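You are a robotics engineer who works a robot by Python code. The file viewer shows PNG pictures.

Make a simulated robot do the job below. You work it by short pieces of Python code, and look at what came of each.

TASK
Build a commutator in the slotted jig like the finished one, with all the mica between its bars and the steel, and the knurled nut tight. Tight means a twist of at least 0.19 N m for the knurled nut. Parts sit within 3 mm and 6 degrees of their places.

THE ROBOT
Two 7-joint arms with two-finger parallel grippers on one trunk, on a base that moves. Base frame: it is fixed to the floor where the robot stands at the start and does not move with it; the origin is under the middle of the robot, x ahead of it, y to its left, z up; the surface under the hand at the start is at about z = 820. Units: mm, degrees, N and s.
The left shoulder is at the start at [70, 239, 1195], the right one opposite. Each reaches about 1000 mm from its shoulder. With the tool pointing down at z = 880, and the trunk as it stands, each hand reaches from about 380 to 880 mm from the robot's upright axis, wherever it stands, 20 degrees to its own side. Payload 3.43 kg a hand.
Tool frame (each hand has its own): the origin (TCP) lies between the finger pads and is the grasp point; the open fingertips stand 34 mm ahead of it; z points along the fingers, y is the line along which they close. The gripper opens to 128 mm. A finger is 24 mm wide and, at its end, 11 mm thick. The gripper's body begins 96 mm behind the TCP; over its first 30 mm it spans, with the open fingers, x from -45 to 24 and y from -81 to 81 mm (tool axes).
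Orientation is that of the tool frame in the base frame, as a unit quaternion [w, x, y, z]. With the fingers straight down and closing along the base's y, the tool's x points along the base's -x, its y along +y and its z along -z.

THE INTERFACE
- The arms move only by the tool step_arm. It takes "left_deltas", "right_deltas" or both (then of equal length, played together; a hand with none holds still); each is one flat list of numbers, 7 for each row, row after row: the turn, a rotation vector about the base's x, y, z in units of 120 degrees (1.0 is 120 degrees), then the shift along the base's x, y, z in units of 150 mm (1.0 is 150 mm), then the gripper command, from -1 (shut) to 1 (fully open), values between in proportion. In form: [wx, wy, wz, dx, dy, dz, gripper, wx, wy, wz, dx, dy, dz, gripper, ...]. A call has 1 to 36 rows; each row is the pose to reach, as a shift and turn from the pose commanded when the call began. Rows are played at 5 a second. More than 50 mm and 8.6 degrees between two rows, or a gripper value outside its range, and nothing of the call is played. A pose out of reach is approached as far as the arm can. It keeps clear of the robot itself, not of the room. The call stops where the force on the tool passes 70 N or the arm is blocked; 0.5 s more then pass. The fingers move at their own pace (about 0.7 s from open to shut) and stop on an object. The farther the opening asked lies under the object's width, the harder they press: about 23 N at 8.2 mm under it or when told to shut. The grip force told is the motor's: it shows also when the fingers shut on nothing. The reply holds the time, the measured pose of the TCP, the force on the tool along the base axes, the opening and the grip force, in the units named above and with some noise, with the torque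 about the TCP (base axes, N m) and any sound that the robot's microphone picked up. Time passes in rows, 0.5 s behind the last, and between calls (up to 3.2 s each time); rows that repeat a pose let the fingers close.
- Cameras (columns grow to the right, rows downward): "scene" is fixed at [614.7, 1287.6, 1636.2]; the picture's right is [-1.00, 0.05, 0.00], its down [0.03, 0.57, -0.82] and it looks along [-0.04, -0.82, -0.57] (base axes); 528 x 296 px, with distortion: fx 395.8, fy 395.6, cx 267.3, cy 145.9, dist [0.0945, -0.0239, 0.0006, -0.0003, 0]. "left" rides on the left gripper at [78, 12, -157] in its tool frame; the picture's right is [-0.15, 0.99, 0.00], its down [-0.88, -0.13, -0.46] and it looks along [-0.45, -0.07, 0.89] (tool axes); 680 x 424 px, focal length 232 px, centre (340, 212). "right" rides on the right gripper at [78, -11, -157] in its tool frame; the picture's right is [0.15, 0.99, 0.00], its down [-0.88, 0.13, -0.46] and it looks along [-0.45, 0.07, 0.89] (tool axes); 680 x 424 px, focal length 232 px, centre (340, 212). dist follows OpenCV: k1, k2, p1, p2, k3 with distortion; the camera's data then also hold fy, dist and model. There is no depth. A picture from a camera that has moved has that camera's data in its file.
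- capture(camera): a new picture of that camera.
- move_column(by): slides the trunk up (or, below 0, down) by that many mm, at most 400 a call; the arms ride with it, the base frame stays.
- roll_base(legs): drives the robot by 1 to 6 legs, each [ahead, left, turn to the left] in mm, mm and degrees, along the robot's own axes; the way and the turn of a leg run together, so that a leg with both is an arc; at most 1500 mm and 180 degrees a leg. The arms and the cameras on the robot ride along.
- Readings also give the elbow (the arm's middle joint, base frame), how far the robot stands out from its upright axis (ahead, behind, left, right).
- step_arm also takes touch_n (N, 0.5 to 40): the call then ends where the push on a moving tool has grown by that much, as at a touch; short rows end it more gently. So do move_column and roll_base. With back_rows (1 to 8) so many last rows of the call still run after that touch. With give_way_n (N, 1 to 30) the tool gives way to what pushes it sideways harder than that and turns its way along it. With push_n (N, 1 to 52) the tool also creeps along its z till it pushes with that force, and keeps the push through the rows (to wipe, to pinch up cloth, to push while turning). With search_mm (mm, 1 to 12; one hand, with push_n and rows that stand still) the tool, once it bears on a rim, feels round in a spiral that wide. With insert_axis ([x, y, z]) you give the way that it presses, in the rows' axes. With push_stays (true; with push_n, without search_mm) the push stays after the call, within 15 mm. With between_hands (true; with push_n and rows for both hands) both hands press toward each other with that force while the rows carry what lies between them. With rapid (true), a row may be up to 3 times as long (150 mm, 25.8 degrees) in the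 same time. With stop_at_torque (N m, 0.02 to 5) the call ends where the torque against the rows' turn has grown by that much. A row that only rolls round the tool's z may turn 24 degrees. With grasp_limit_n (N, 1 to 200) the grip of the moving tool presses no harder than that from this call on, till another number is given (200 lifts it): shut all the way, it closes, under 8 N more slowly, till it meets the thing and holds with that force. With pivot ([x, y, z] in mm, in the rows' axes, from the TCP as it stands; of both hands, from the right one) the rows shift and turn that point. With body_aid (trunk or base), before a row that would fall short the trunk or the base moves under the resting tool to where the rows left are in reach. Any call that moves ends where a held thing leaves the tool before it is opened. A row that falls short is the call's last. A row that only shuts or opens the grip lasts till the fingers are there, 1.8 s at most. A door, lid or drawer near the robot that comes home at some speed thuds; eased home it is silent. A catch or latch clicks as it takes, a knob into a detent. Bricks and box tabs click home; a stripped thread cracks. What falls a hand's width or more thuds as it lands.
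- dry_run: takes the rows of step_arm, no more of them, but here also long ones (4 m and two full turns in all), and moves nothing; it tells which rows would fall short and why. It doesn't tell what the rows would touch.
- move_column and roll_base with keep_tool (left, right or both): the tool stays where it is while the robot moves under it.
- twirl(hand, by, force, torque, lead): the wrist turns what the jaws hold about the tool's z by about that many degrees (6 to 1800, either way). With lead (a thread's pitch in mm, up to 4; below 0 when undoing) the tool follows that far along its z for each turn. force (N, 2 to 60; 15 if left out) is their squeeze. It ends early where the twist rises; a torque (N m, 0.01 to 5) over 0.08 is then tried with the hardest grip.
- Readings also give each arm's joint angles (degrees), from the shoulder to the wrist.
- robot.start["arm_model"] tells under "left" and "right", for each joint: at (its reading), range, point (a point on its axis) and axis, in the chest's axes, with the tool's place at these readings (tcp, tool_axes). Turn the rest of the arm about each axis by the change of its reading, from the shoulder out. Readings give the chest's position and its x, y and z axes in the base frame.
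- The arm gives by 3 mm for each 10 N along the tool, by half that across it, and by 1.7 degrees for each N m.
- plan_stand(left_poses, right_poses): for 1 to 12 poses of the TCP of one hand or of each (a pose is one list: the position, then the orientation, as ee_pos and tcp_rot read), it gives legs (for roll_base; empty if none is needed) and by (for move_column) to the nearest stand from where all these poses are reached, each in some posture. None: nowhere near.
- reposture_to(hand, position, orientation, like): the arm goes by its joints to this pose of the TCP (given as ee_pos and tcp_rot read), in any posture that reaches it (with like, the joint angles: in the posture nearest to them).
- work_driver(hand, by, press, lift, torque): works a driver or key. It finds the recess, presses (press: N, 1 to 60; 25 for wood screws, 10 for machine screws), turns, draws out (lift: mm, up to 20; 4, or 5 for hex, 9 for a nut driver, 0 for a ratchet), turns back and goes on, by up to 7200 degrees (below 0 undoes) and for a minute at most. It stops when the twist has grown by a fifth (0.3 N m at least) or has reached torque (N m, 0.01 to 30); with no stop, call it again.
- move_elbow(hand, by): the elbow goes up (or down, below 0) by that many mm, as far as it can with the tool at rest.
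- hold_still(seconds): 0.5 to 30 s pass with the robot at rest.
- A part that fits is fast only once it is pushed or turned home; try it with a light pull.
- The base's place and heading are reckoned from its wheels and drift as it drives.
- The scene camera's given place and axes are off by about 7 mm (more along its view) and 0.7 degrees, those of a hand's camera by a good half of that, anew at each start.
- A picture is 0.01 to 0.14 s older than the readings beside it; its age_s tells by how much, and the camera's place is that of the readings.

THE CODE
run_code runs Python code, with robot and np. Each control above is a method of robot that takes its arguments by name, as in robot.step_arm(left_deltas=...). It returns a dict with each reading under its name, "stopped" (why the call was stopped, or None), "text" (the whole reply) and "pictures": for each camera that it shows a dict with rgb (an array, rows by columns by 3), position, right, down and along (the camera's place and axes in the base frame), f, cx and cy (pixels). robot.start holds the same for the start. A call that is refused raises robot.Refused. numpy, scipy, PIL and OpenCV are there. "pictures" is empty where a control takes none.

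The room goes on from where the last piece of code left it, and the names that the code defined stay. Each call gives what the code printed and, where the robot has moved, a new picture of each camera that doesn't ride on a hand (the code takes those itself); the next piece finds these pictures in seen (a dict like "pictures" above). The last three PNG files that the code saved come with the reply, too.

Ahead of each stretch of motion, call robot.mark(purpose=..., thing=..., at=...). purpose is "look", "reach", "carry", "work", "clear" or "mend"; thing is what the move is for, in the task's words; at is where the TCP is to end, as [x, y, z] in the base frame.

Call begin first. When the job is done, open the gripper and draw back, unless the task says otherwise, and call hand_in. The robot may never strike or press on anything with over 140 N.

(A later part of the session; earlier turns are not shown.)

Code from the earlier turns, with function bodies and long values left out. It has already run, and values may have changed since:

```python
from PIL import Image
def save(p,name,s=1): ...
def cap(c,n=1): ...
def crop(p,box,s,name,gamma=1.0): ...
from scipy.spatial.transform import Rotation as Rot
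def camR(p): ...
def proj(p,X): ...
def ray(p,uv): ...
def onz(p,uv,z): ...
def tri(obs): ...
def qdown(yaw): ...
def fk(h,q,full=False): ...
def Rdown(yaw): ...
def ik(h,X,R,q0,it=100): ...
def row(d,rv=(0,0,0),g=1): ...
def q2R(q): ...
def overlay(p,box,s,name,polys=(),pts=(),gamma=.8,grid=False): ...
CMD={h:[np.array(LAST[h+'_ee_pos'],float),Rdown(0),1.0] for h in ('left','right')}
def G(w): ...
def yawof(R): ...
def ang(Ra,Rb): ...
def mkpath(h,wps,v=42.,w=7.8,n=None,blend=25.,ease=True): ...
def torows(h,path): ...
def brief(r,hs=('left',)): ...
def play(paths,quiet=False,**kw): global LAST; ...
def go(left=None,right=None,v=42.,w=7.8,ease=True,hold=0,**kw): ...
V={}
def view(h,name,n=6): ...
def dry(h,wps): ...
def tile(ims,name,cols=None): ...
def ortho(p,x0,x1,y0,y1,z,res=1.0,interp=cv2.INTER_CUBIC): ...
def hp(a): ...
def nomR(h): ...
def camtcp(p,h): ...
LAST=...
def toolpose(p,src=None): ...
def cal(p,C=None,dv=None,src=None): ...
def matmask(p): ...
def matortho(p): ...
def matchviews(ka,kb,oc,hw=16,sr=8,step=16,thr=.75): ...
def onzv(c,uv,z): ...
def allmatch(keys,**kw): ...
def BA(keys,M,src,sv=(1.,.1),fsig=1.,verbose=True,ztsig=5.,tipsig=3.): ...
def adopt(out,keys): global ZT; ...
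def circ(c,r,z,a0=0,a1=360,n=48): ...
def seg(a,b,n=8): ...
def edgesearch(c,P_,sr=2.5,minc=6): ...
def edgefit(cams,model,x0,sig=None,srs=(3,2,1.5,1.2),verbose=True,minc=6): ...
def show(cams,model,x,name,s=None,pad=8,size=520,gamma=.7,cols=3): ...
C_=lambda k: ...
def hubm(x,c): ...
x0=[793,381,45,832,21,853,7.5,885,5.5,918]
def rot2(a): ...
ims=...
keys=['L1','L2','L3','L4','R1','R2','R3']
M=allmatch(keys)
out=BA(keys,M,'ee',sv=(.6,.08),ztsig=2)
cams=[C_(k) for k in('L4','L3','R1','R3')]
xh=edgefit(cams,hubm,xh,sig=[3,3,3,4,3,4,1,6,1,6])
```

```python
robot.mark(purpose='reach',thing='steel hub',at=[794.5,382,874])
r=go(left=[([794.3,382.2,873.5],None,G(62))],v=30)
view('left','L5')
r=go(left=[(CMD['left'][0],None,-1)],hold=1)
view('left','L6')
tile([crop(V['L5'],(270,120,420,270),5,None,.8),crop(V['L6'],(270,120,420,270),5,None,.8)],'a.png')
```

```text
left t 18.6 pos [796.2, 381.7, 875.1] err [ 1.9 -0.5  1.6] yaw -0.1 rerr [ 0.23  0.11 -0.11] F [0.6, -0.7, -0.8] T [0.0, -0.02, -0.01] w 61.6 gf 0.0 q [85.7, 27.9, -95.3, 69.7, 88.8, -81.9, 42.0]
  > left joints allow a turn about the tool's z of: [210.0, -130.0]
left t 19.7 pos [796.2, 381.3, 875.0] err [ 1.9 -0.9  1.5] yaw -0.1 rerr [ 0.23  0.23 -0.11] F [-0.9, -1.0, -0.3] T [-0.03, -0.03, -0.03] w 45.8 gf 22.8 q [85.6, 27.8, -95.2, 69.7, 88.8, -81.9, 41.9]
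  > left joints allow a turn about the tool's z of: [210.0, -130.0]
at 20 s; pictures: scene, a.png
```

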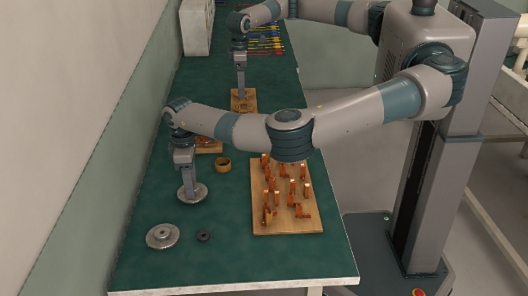

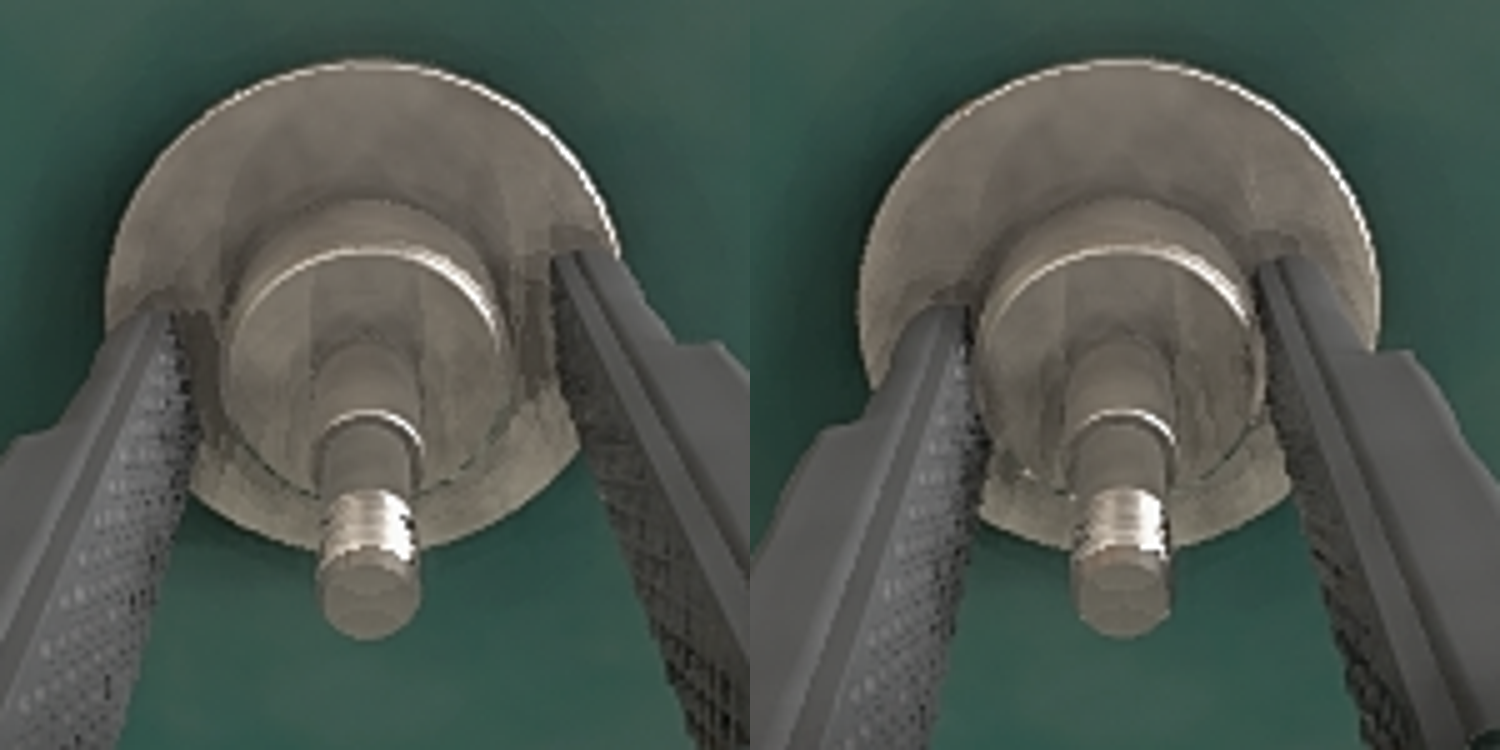

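```python
robot.mark(purpose='carry',thing='steel hub',at=[524.5,73,878])
p=CMD['left'][0].copy()
r=go(left=[(p+[0,0,25],None,None,20),(p+[-25,-25,85],),([560,115,965],),([525,73,945],)],v=38)
view('left','L7');view('right','R4')
save(V['L7'],'l.png',2);save(V['R4'],'r.png',2)
```

```text
left t 23.2 pos [527.4, 71.8, 945.4] err [ 2.4 -1.2  0.4] yaw -0.1 rerr [ 0.23  0.23 -0.11] F [1.2, -0.2, -6.9] T [0.01, 0.0, -0.02] w 45.8 gf 22.7 q [92.5, 4.3, -94.2, 106.3, 91.3, -85.5, 101.7]
  > left joints allow a turn about the tool's z of: [270.0, -70.0]
at 23 s; pictures: scene, l.png, r.png
```

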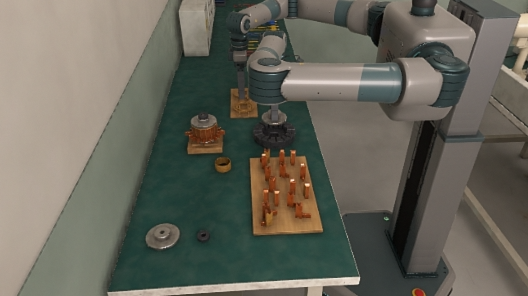

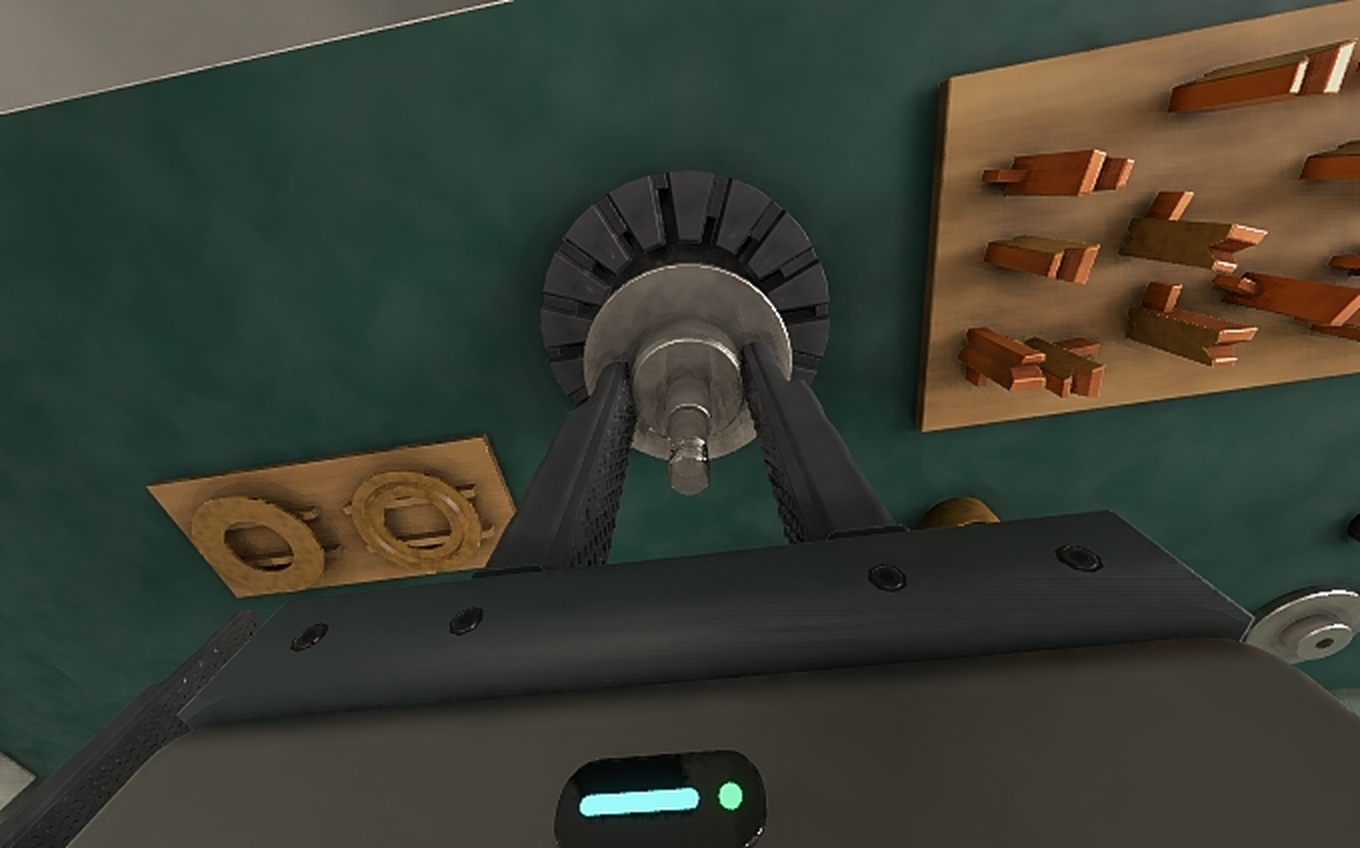

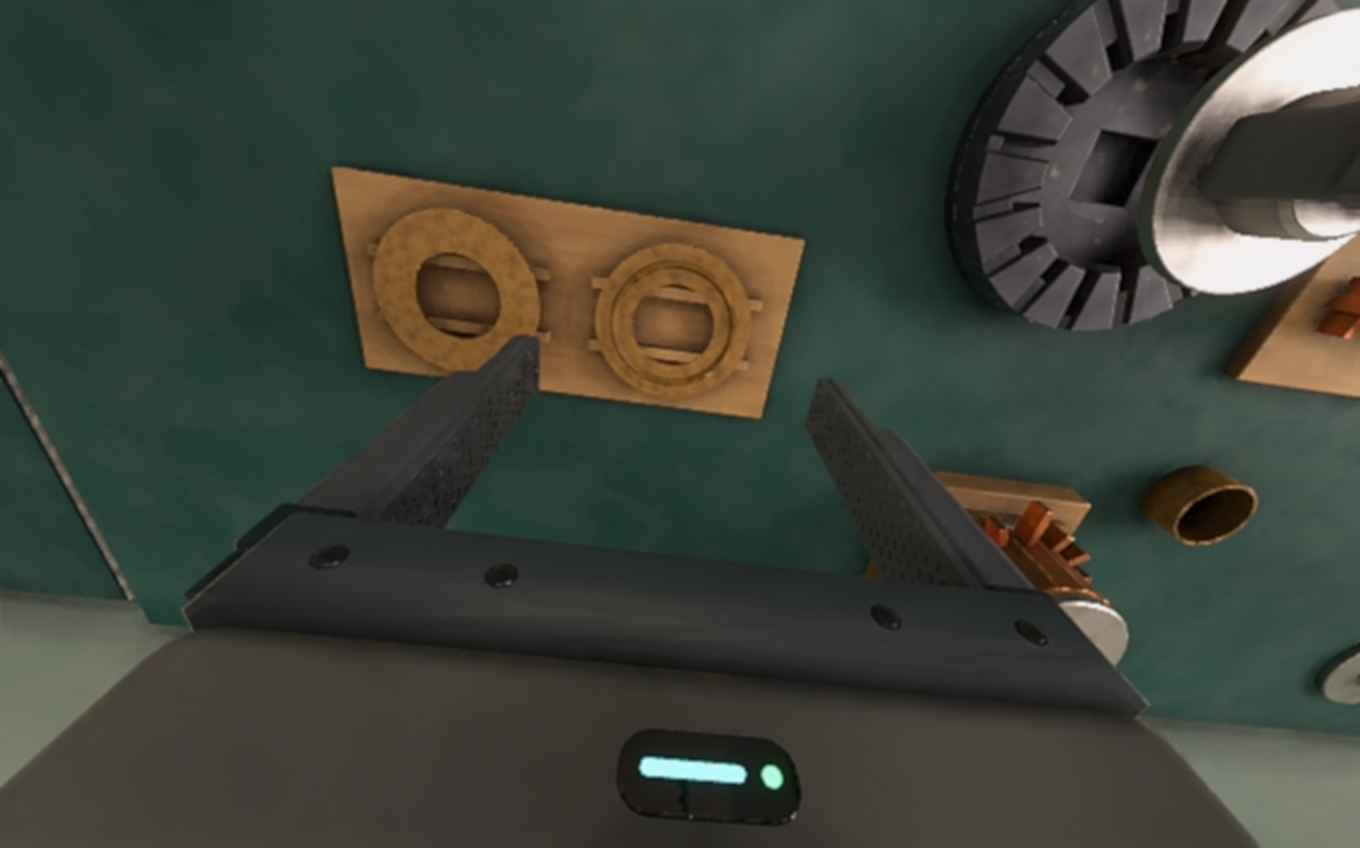

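```python
keys=['L1','L2','L3','L4','L5','L7','R1','R2','R3']
M=allmatch(keys)
out=BA(keys,M,'ee',sv=(.6,.08),ztsig=2);adopt(out,keys)
def jigm(x,c,ks=range(16)):
    cx,cy,a,zt_,s,ro,ri=x[:7];out=[];O=np.array([cx,cy,0])
    for k in c.get('teeth',ks):
        Ra=rot2(a+22.5*k);Rb=rot2(a+22.5*(k+1));Rm=rot2(a+22.5*(k+.5))
        out.append(seg([ri+4,s,zt_],[ro-5,s,zt_],5)@Ra.T+O)
        out.append(seg([ri+4,-s,zt_],[ro-5,-s,zt_],5)@Rb.T+O)
        out.append(seg([ri,-3,zt_],[ri,3,zt_],3)@Rm.T+O)
        d=c['position'][:2]-O[:2]
        if Rm[:2,0]@d<ro: out.append(circ(O,ro,zt_,a+22.5*k+6,a+22.5*k+16.5,4))
    return out
cams=[C_(k) for k in('R2','R3','L7','L2')];cams[2]['teeth']=range(4,12)
xj=edgefit(cams,jigm,[524.3,73.2,.7,857,4.5,76,48],sig=[2,2,2,3,2,3,3],minc=3);show(cams,jigm,xj,'a.png',cols=2,size=800,gamma=.5)
for c in cams: edgefit([c],jigm,xj,sig=[2,2,2,.01,.01,.01,.01],minc=3)
def hub2(x,c):
    cx,cy,z1,tx,ty=x;r1,r2=45.6,22.5
    a=np.degrees(np.arctan2(c['position'][1]-cy,c['position'][0]-cx))
    o=[circ((0,0),r1,0,a-85,a+85,24),circ((0,0),r1,0,a+140,a+165,5),circ((0,0),r1,0,a+195,a+220,5),circ((0,0),r2,19.5,a-80,a+80,20),circ((0,0),4.9,84,a+90,a+270,12)]
    R=Rot.from_rotvec(np.radians([tx,ty,0])).as_matrix()
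    return [p@R.T+[cx,cy,z1] for p in o]
for k in('L5','L6','L7'):
    c=C_(k);x=edgefit([c],hub2,np.r_[c['X']+[-1.5,0,-39.5],0,0],sig=[3,3,.3,1,1]);print(k,x[:3]-c['X'])
show([c],hub2,x,'b.png',size=700)
```

```text
ee cost 516.3 med 0.2503385706222332 fing 0.23731865304446242 prior 57.010321725864664
 L [-6.25 -2.39  5.91  0.14  0.51  0.01 -0.1 ] 
  sd [0.43 0.21 1.57 0.07 0.05 0.04 0.58] 
 R [-1.31  0.35  0.99  0.56 -0.23  0.04  0.06] 
  sd [0.42 0.25 1.58 0.07 0.06 0.05 0.52] 
 zt,tip,hx [-0.23 -2.81 -0.62] [1.52 1.52 0.07]
   L1 [ 0.39 -0.77  1.1  -0.1  -0.02 -0.05]
   L2 [ 0.93  0.01  0.47  0.05  0.02 -0.1 ]
   L3 [-0.17 -0.63 -0.27 -0.04  0.08  0.12]
   L4 [-0.19  0.01  0.08 -0.01 -0.   -0.09]
   L5 [-1.1   0.17 -1.11  0.07 -0.    0.03]
   L7 [-0.32  1.43 -0.82  0.05 -0.07  0.03]
   R1 [ 0.82  0.33  0.05  0.05 -0.04  0.09]
   R2 [-0.13  0.18  0.93  0.04 -0.01  0.04]
   R3 [-0.24 -0.73 -0.4  -0.17  0.03  0.06]
[524.78  72.86   0.46 851.03   4.11  77.14  46.85] sd [0.02 0.03 0.02 0.05 0.02 0.04 0.04] med 0.24174231012954234
[524.84  72.75   0.53 851.03   4.11  77.14  46.85] sd [0.04 0.04 0.04 0.01 0.01 0.01 0.01] med 0.2426203559467131
[524.99  71.89   0.39 851.03   4.12  77.14  46.85] sd [0.03 0.04 0.03 0.01 0.01 0.01 0.01] med 0.18230069380791733
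[524.69  72.88   0.3  851.02   4.11  77.14  46.85] sd [0.05 0.06 0.06 0.01 0.01 0.01 0.01] med 0.1965769958850159
[524.64  74.46   0.46 851.03   4.11  77.14  46.85] sd [0.07 0.08 0.06 0.01 0.01 0.01 0.01] med 0.22258277817923058
[795.33 381.46 834.12   0.16   0.03] sd [0.07 0.07 0.17 0.08 0.09] med 0.14371136559095918
L5 [  0.23  -0.41 -39.87]
[796.28 381.29 835.16   0.03   0.01] sd [0.07 0.07 0.16 0.07 0.08] med 0.11885032565558036
L6 [  0.08  -0.01 -39.84]
[527.15  73.38 904.68   0.13   0.12] sd [0.07 0.07 0.16 0.08 0.09] med 0.1493681652111992
L7 [  0.07   0.15 -39.9 ]
at 23 s; pictures: a.png, b.png
```

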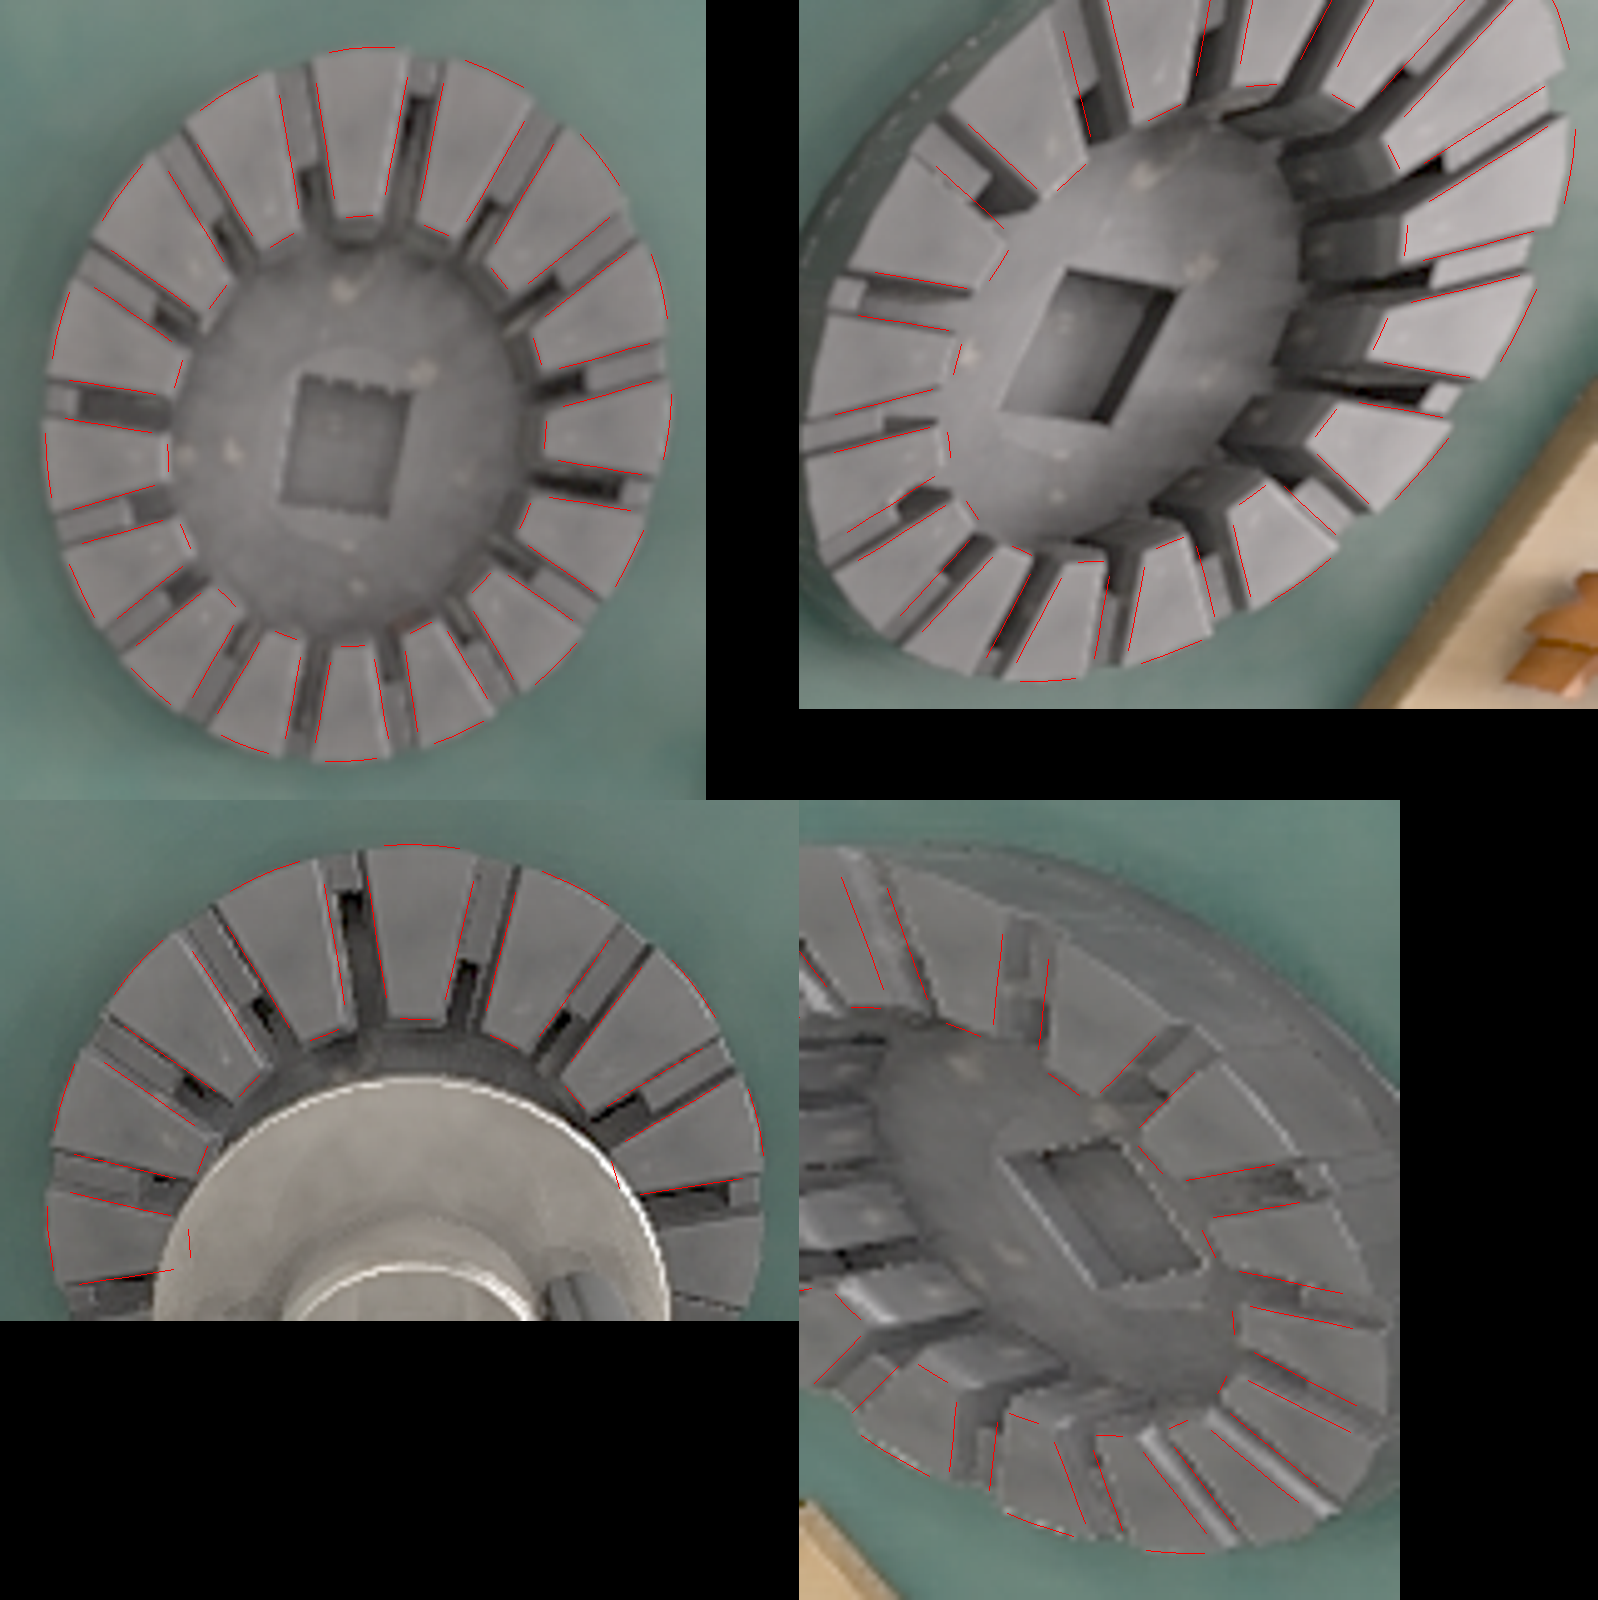

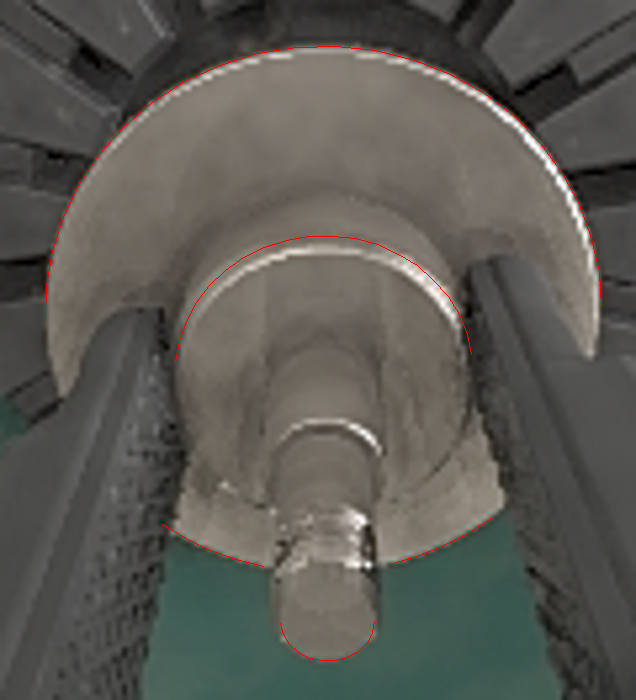

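```python
p=CMD['left'][0].copy()
r=go(left=[(p+[-2.5,-.5,-42],Rdown(.5))],v=25)
view('left','L8');view('right','R5')
c=C_('L8');c['teeth']=range(4,12)
xjl=edgefit([c],jigm,xj,sig=[2,2,2,.5,.2,.3,.3],minc=3)
x=edgefit([c],hub2,np.r_[c['X']+[0,0,-39.9],0,0],sig=[3,3,.3,1,1]);print(x[:3]-c['X'],'need',xjl[:2]-x[:2])
tile(show([c],jigm,xjl,None,size=800,gamma=.5)+[crop(V['R5'],(460,0,680,180),4,None,.6)],'a.png')
```

```text
left t 24.4 pos [522.8, 72.9, 904.4] err [0.3 0.4 1.4] yaw 0.3 rerr [ 0.46  0.23 -0.16] F [-0.8, -0.2, -7.6] T [-0.01, -0.01, 0.02] w 45.8 gf 22.9 q [89.0, 4.0, -97.0, 106.4, 87.0, -83.7, 102.9]
  > left joints allow a turn about the tool's z of: [270.0, -70.0]
[524.61  72.26   0.61 850.84   4.38  77.25  46.31] sd [0.15 0.06 0.05 0.41 0.04 0.16 0.13] med 0.17924058016902036
[522.95  73.05 864.45  -0.03   0.05] sd [0.07 0.06 0.16 0.08 0.09] med 0.12830422635819644
[  0.15   0.15 -39.95] need [ 1.66 -0.79]
at 24 s; pictures: scene, a.png
```

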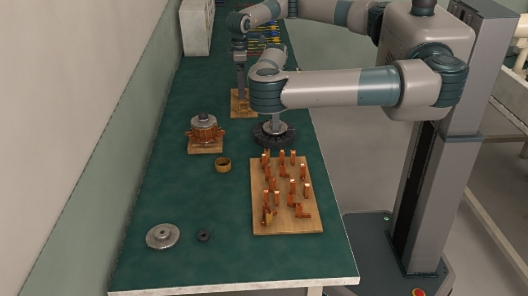

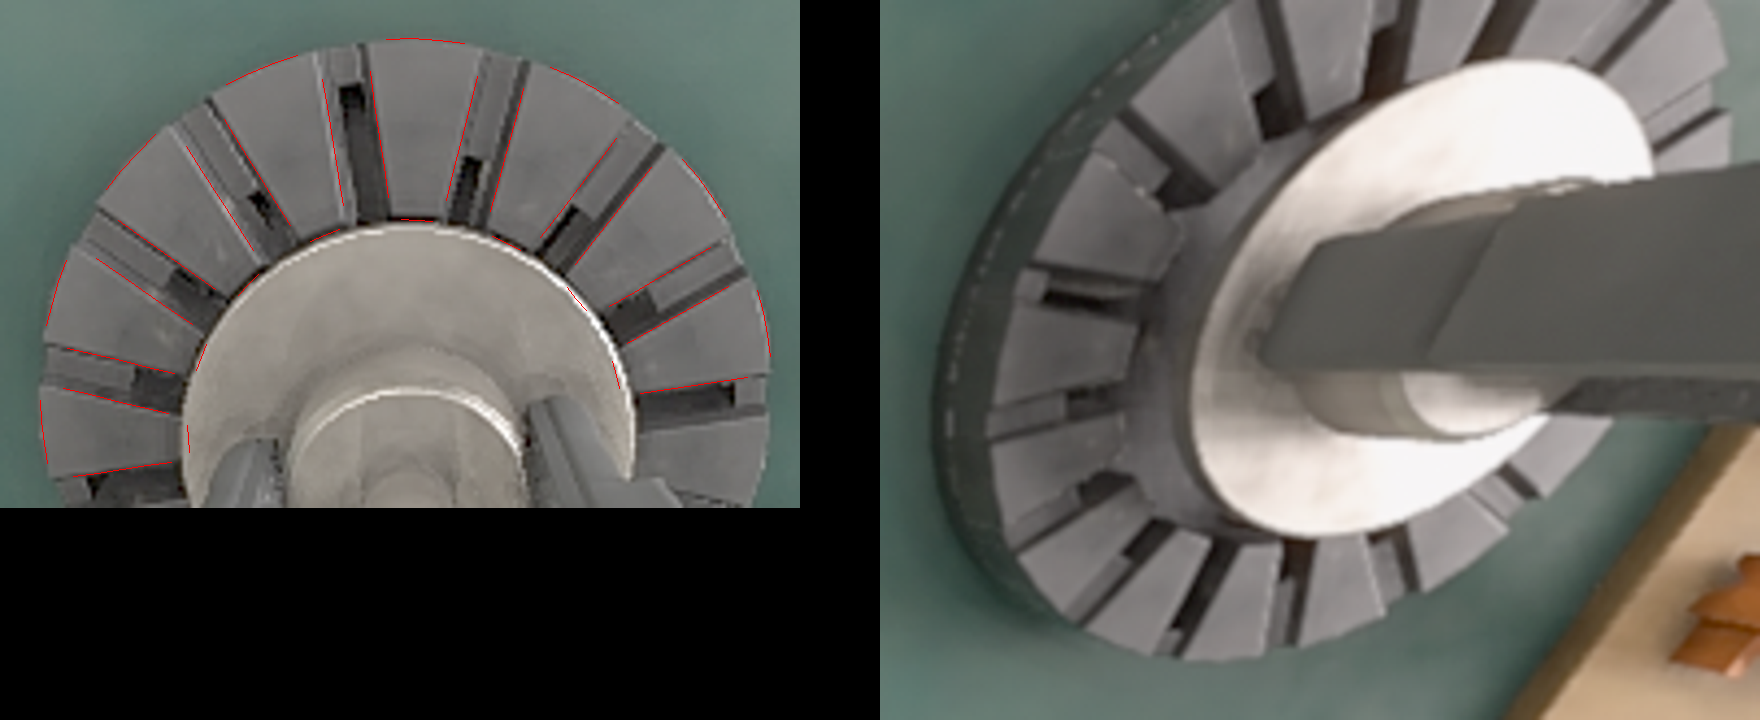

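```python
for k,p in V.items():
    Xc,Rc=camtcp(p,p['hand']);print(k,'cam-ee',Xc-p['X'],'ee-cmd',p['X']-p['cmd'][0],'dv',p.get('dv',np.zeros(6))[:3],'rot',np.degrees(Rot.from_matrix(Rc@p['R'].T).as_rotvec()))
p=CMD['left'][0].copy()
r=go(left=[(p+[1.3,-.6,-5],),(p+[1.3,-.6,-32],)],v=5,touch_n=5)
view('left','L9');view('right','R6')
tile([crop(V['L9'],(250,70,440,260),4,None,.6),crop(V['R6'],(460,0,680,180),4,None,.6)],'a.png')
```

```text
L1 cam-ee [ 1.83 -2.77  1.82] ee-cmd [0. 0. 0.] dv [ 0.39 -0.77  1.1 ] rot [0.11 0.03 0.08]
R1 cam-ee [0.18 0.8  0.34] ee-cmd [0. 0. 0.] dv [0.82 0.33 0.05] rot [-0.02  0.08 -0.09]
L2 cam-ee [ 3.02 -1.11 -0.21] ee-cmd [-3.6 -2.6  4.5] dv [0.93 0.01 0.47] rot [-0.04  0.08  0.12]
R2 cam-ee [ 1.51 -0.7  -0.13] ee-cmd [-1.7 -1.7  1.4] dv [-0.13  0.18  0.93] rot [-0.04 -0.   -0.12]
L3 cam-ee [ 1.43 -2.39  0.31] ee-cmd [0.3 0.1 0.3] dv [-0.17 -0.63 -0.27] rot [-0.02 -0.02  0.01]
L4 cam-ee [ 1.11 -0.43  0.49] ee-cmd [ 0.6 -0.7  0.8] dv [-0.19  0.01  0.08] rot [-0.    0.18  0.08]
R3 cam-ee [ 0.04 -2.12 -0.14] ee-cmd [ 0.8  3.3 -1.5] dv [-0.24 -0.73 -0.4 ] rot [0.18 0.09 0.06]
L5 cam-ee [ 1.12 -0.6  -0.57] ee-cmd [ 1.9 -0.5  1.6] dv [-1.1   0.17 -1.11] rot [-0.06  0.06  0.06]
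L6 cam-ee [ 1.17 -0.61 -0.59] ee-cmd [ 1.9 -0.9  1.5] dv [0. 0. 0.] rot [-0.06 -0.04  0.05]
L7 cam-ee [-0.25 -0.56  2.11] ee-cmd [ 2.4 -1.2  0.4] dv [-0.32  1.43 -0.82] rot [-0.08  0.11 -0.  ]
R4 cam-ee [ 0.04 -2.15 -0.19] ee-cmd [-0.2  0.1 -0.1] dv [0. 0. 0.] rot [0.08 0.13 0.07]
L8 cam-ee [ 1.75 -1.04 -0.01] ee-cmd [0.3 0.4 1.4] dv [0. 0. 0.] rot [-0.26 -0.03  0.17]
R5 cam-ee [ 0.09 -2.11 -0.26] ee-cmd [-0.3 -0.3  0.2] dv [0. 0. 0.] rot [0.1  0.11 0.06]
left t 26.3 pos [525.2, 70.7, 882.9] err [ 1.4 -1.2 11.9] yaw 0.3 rerr [ 0.46  0.35 -0.16] F [0.1, 0.9, -6.3] T [0.05, -0.06, 0.02] w 45.8 gf 23.2 q [87.8, 3.7, -98.4, 105.3, 85.7, -82.6, 102.3]
STOPPED stopped in row 7 (left hand): the force on the tool changed by as much as was asked; the commanded pose now lies on the row's line, as far along as the tool got
  > left joints allow a turn about the tool's z of: [270.0, -70.0]
  > stopped in row 7 (left hand): the force on the tool changed by as much as was asked; the commanded pose now lies on the row's line, as far along as the tool got
at 26 s; pictures: scene, a.png
```

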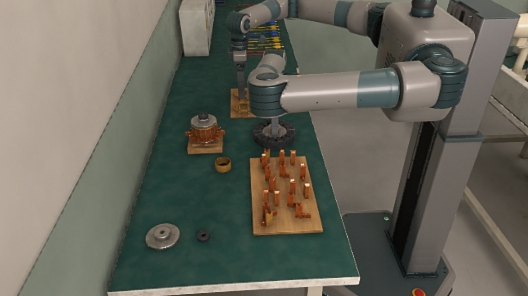

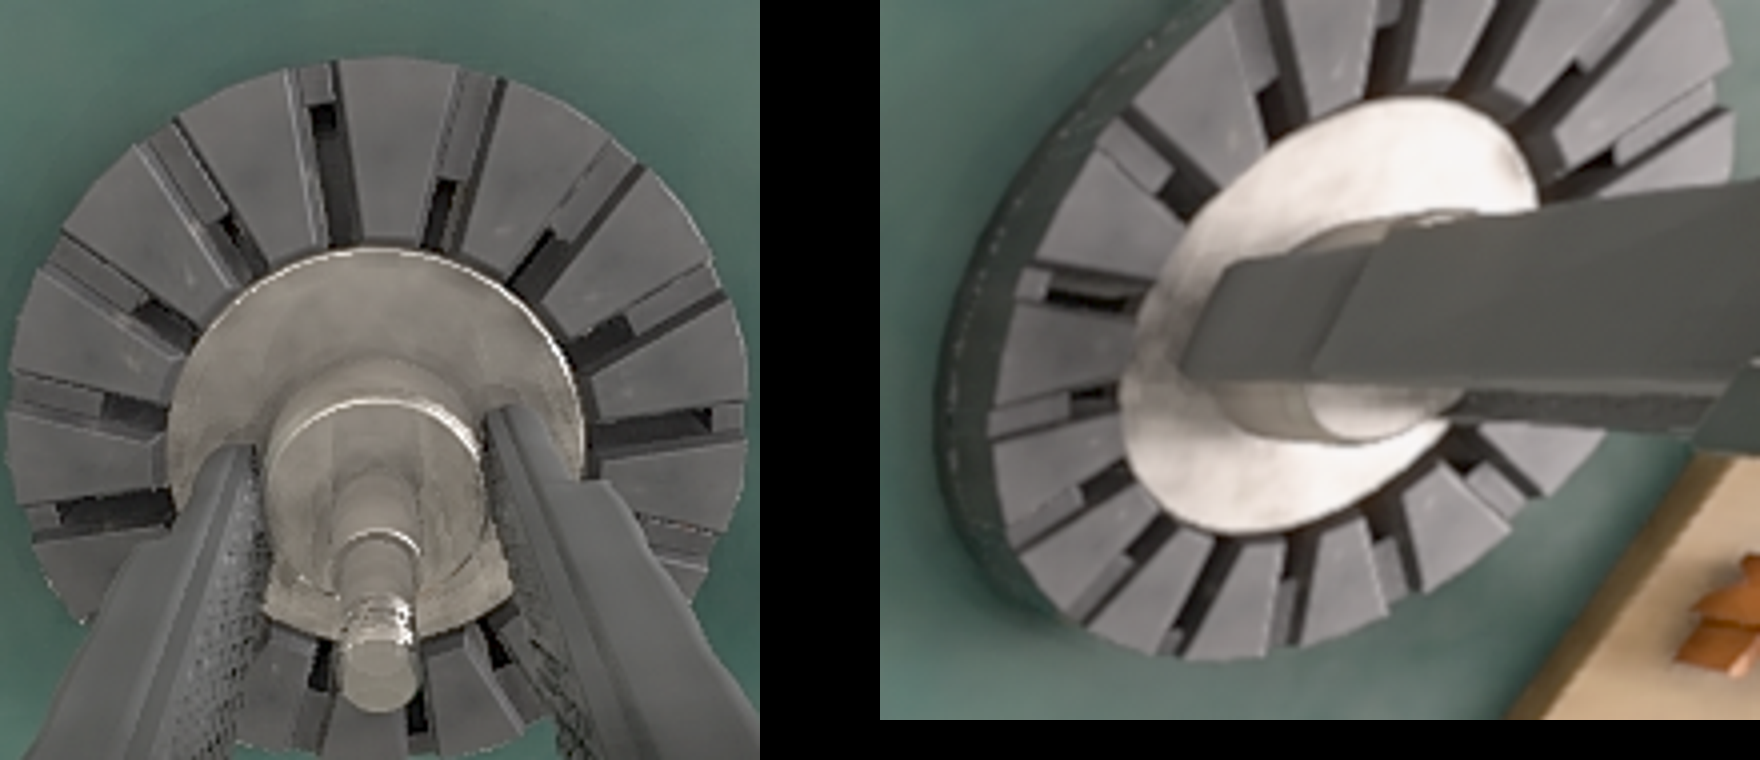

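```python
def hubjig(k,teeth=range(3,13)):
    c=C_(k);c['teeth']=teeth
    xjl=edgefit([c],jigm,xj,sig=[2,2,2,1,.2,.3,.3],minc=3)
    x=edgefit([c],hub2,np.r_[c['X']+[0,0,-39.9],0,0],sig=[3,3,.3,1,1]);print(x[:3]-c['X'],'need',xjl[:2]-x[:2])
    show([c],lambda y,c:jigm(xjl,c)+hub2(x,c),x,'a.png',size=1000,gamma=.5)
hubjig('L9')
```

```text
[524.79  71.45   0.53 849.57   4.36  77.51  45.62] sd [0.2  0.05 0.04 0.53 0.03 0.22 0.15] med 0.16671359300495917
[525.38  71.06 842.77   0.22   0.43] sd [0.07 0.06 0.16 0.08 0.09] med 0.12949140888789695
[  0.18   0.36 -40.13] need [-0.59  0.39]
at 26 s; pictures: a.png
```

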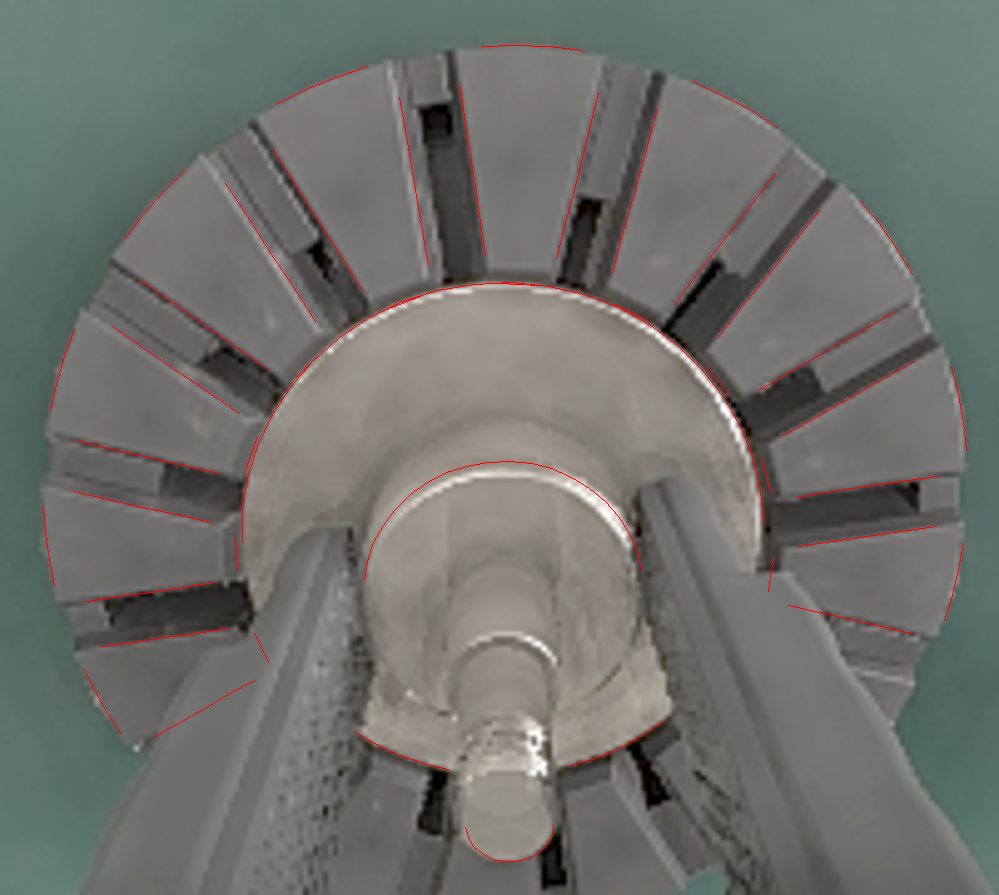

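```python
robot.mark(purpose='work',thing='steel hub',at=[524.7,71.3,876])
p=CMD['left'][0].copy()+[-.5,.4,0]
path=[(p,Rdown(.5+a),-1.) for a in [0,0,2.5,5,7.5,10,12.5,15]]
r=play({'left':path},push_n=4,stop_at_torque=.25)
```

```text
left t 28.8 pos [524.6, 73.5, 883.6] err [-0.1  2.4  0.7] yaw 15.4 rerr [ 0.14 -0.21 -0.1 ] F [2.5, 2.8, -4.3] T [0.18, -0.02, -0.12] w 45.8 gf 23.0 q [87.3, 3.9, -97.8, 105.8, 84.8, -83.3, 117.8]
  > left joints allow a turn about the tool's z of: [290.0, -50.0]
at 29 s; pictures: scene
```

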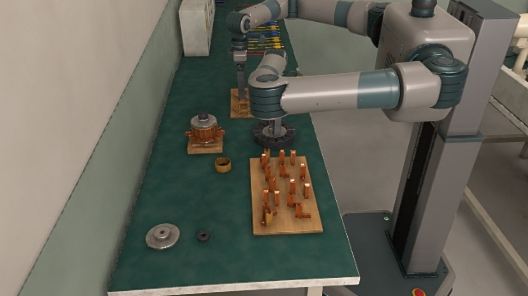

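```python
view('left','L10');hubjig('L10',range(4,14))
print(camtcp(V['L9'],'left')[0],V['L9']['X'],camtcp(V['L10'],'left')[0],V['L10']['X'])
```

```text
[524.69  73.74   0.58 849.72   4.4   77.43  45.83] sd [0.21 0.06 0.04 0.53 0.04 0.22 0.14] med 0.14640887164715388
[525.14  73.62 843.55   0.04  -0.07] sd [0.07 0.07 0.16 0.07 0.09] med 0.12028184277877849
[  0.54   0.12 -40.05] need [-0.44  0.12]
[527.19  72.42 883.42] [525.2  70.7 882.9] [525.79  71.53 884.38] [524.6  73.5 883.6]
at 29 s; pictures: a.png
```

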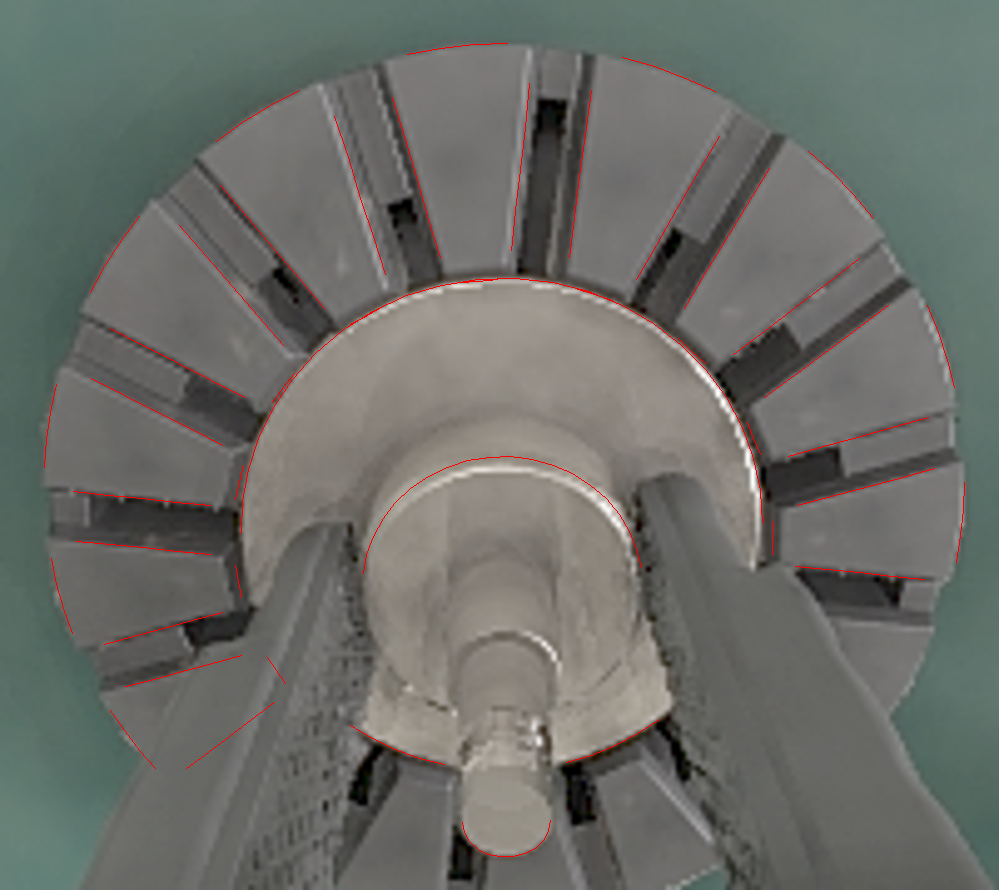

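```python
p=CMD['left'][0].copy()
path=[(p,Rdown(15.5-a),-1.) for a in [4,9,14]+list(np.arange(17,95,2.5))]
r=play({'left':path},push_n=5,stop_at_torque=.3)
```

```text
left t 36.7 pos [524.1, 71.6, 884.0] err [-0.5 -1.9  0.4] yaw -78.7 rerr [ 0.18 -0.15  0.28] F [1.2, -0.2, -3.3] T [-0.07, 0.04, 0.04] w 45.8 gf 22.7 q [88.1, 3.8, -98.7, 105.8, 85.5, -82.1, 23.8]
  > left joints allow a turn about the tool's z of: [190.0, -150.0]
at 37 s; pictures: scene
```

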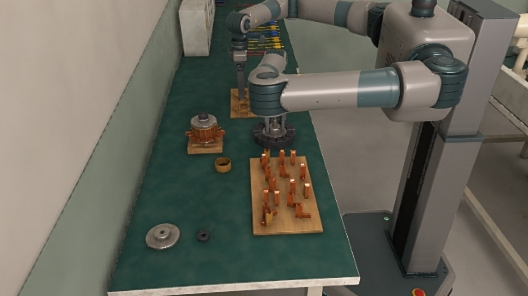

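```python
view('left','L11');view('right','R7');hubjig('L11',range(0,9))
tile([crop(V['R7'],(460,0,680,180),4,None,.6),crop(V['R3'],(460,0,680,180),4,None,.6)],'b.png')
crop(V['R3'],(520,50,600,120),14,'c.png',.5)
```

```text
[524.45  72.01  -0.18 850.41   3.57  76.96  46.99] sd [0.05 0.2  0.05 0.53 0.04 0.22 0.14] med 0.19964904810580136
[524.2   70.84 843.85   0.2   -0.07] sd [0.07 0.07 0.16 0.08 0.07] med 0.12651527627398942
[  0.1   -0.76 -40.15] need [0.25 1.17]
at 37 s; pictures: a.png, b.png, c.png
```

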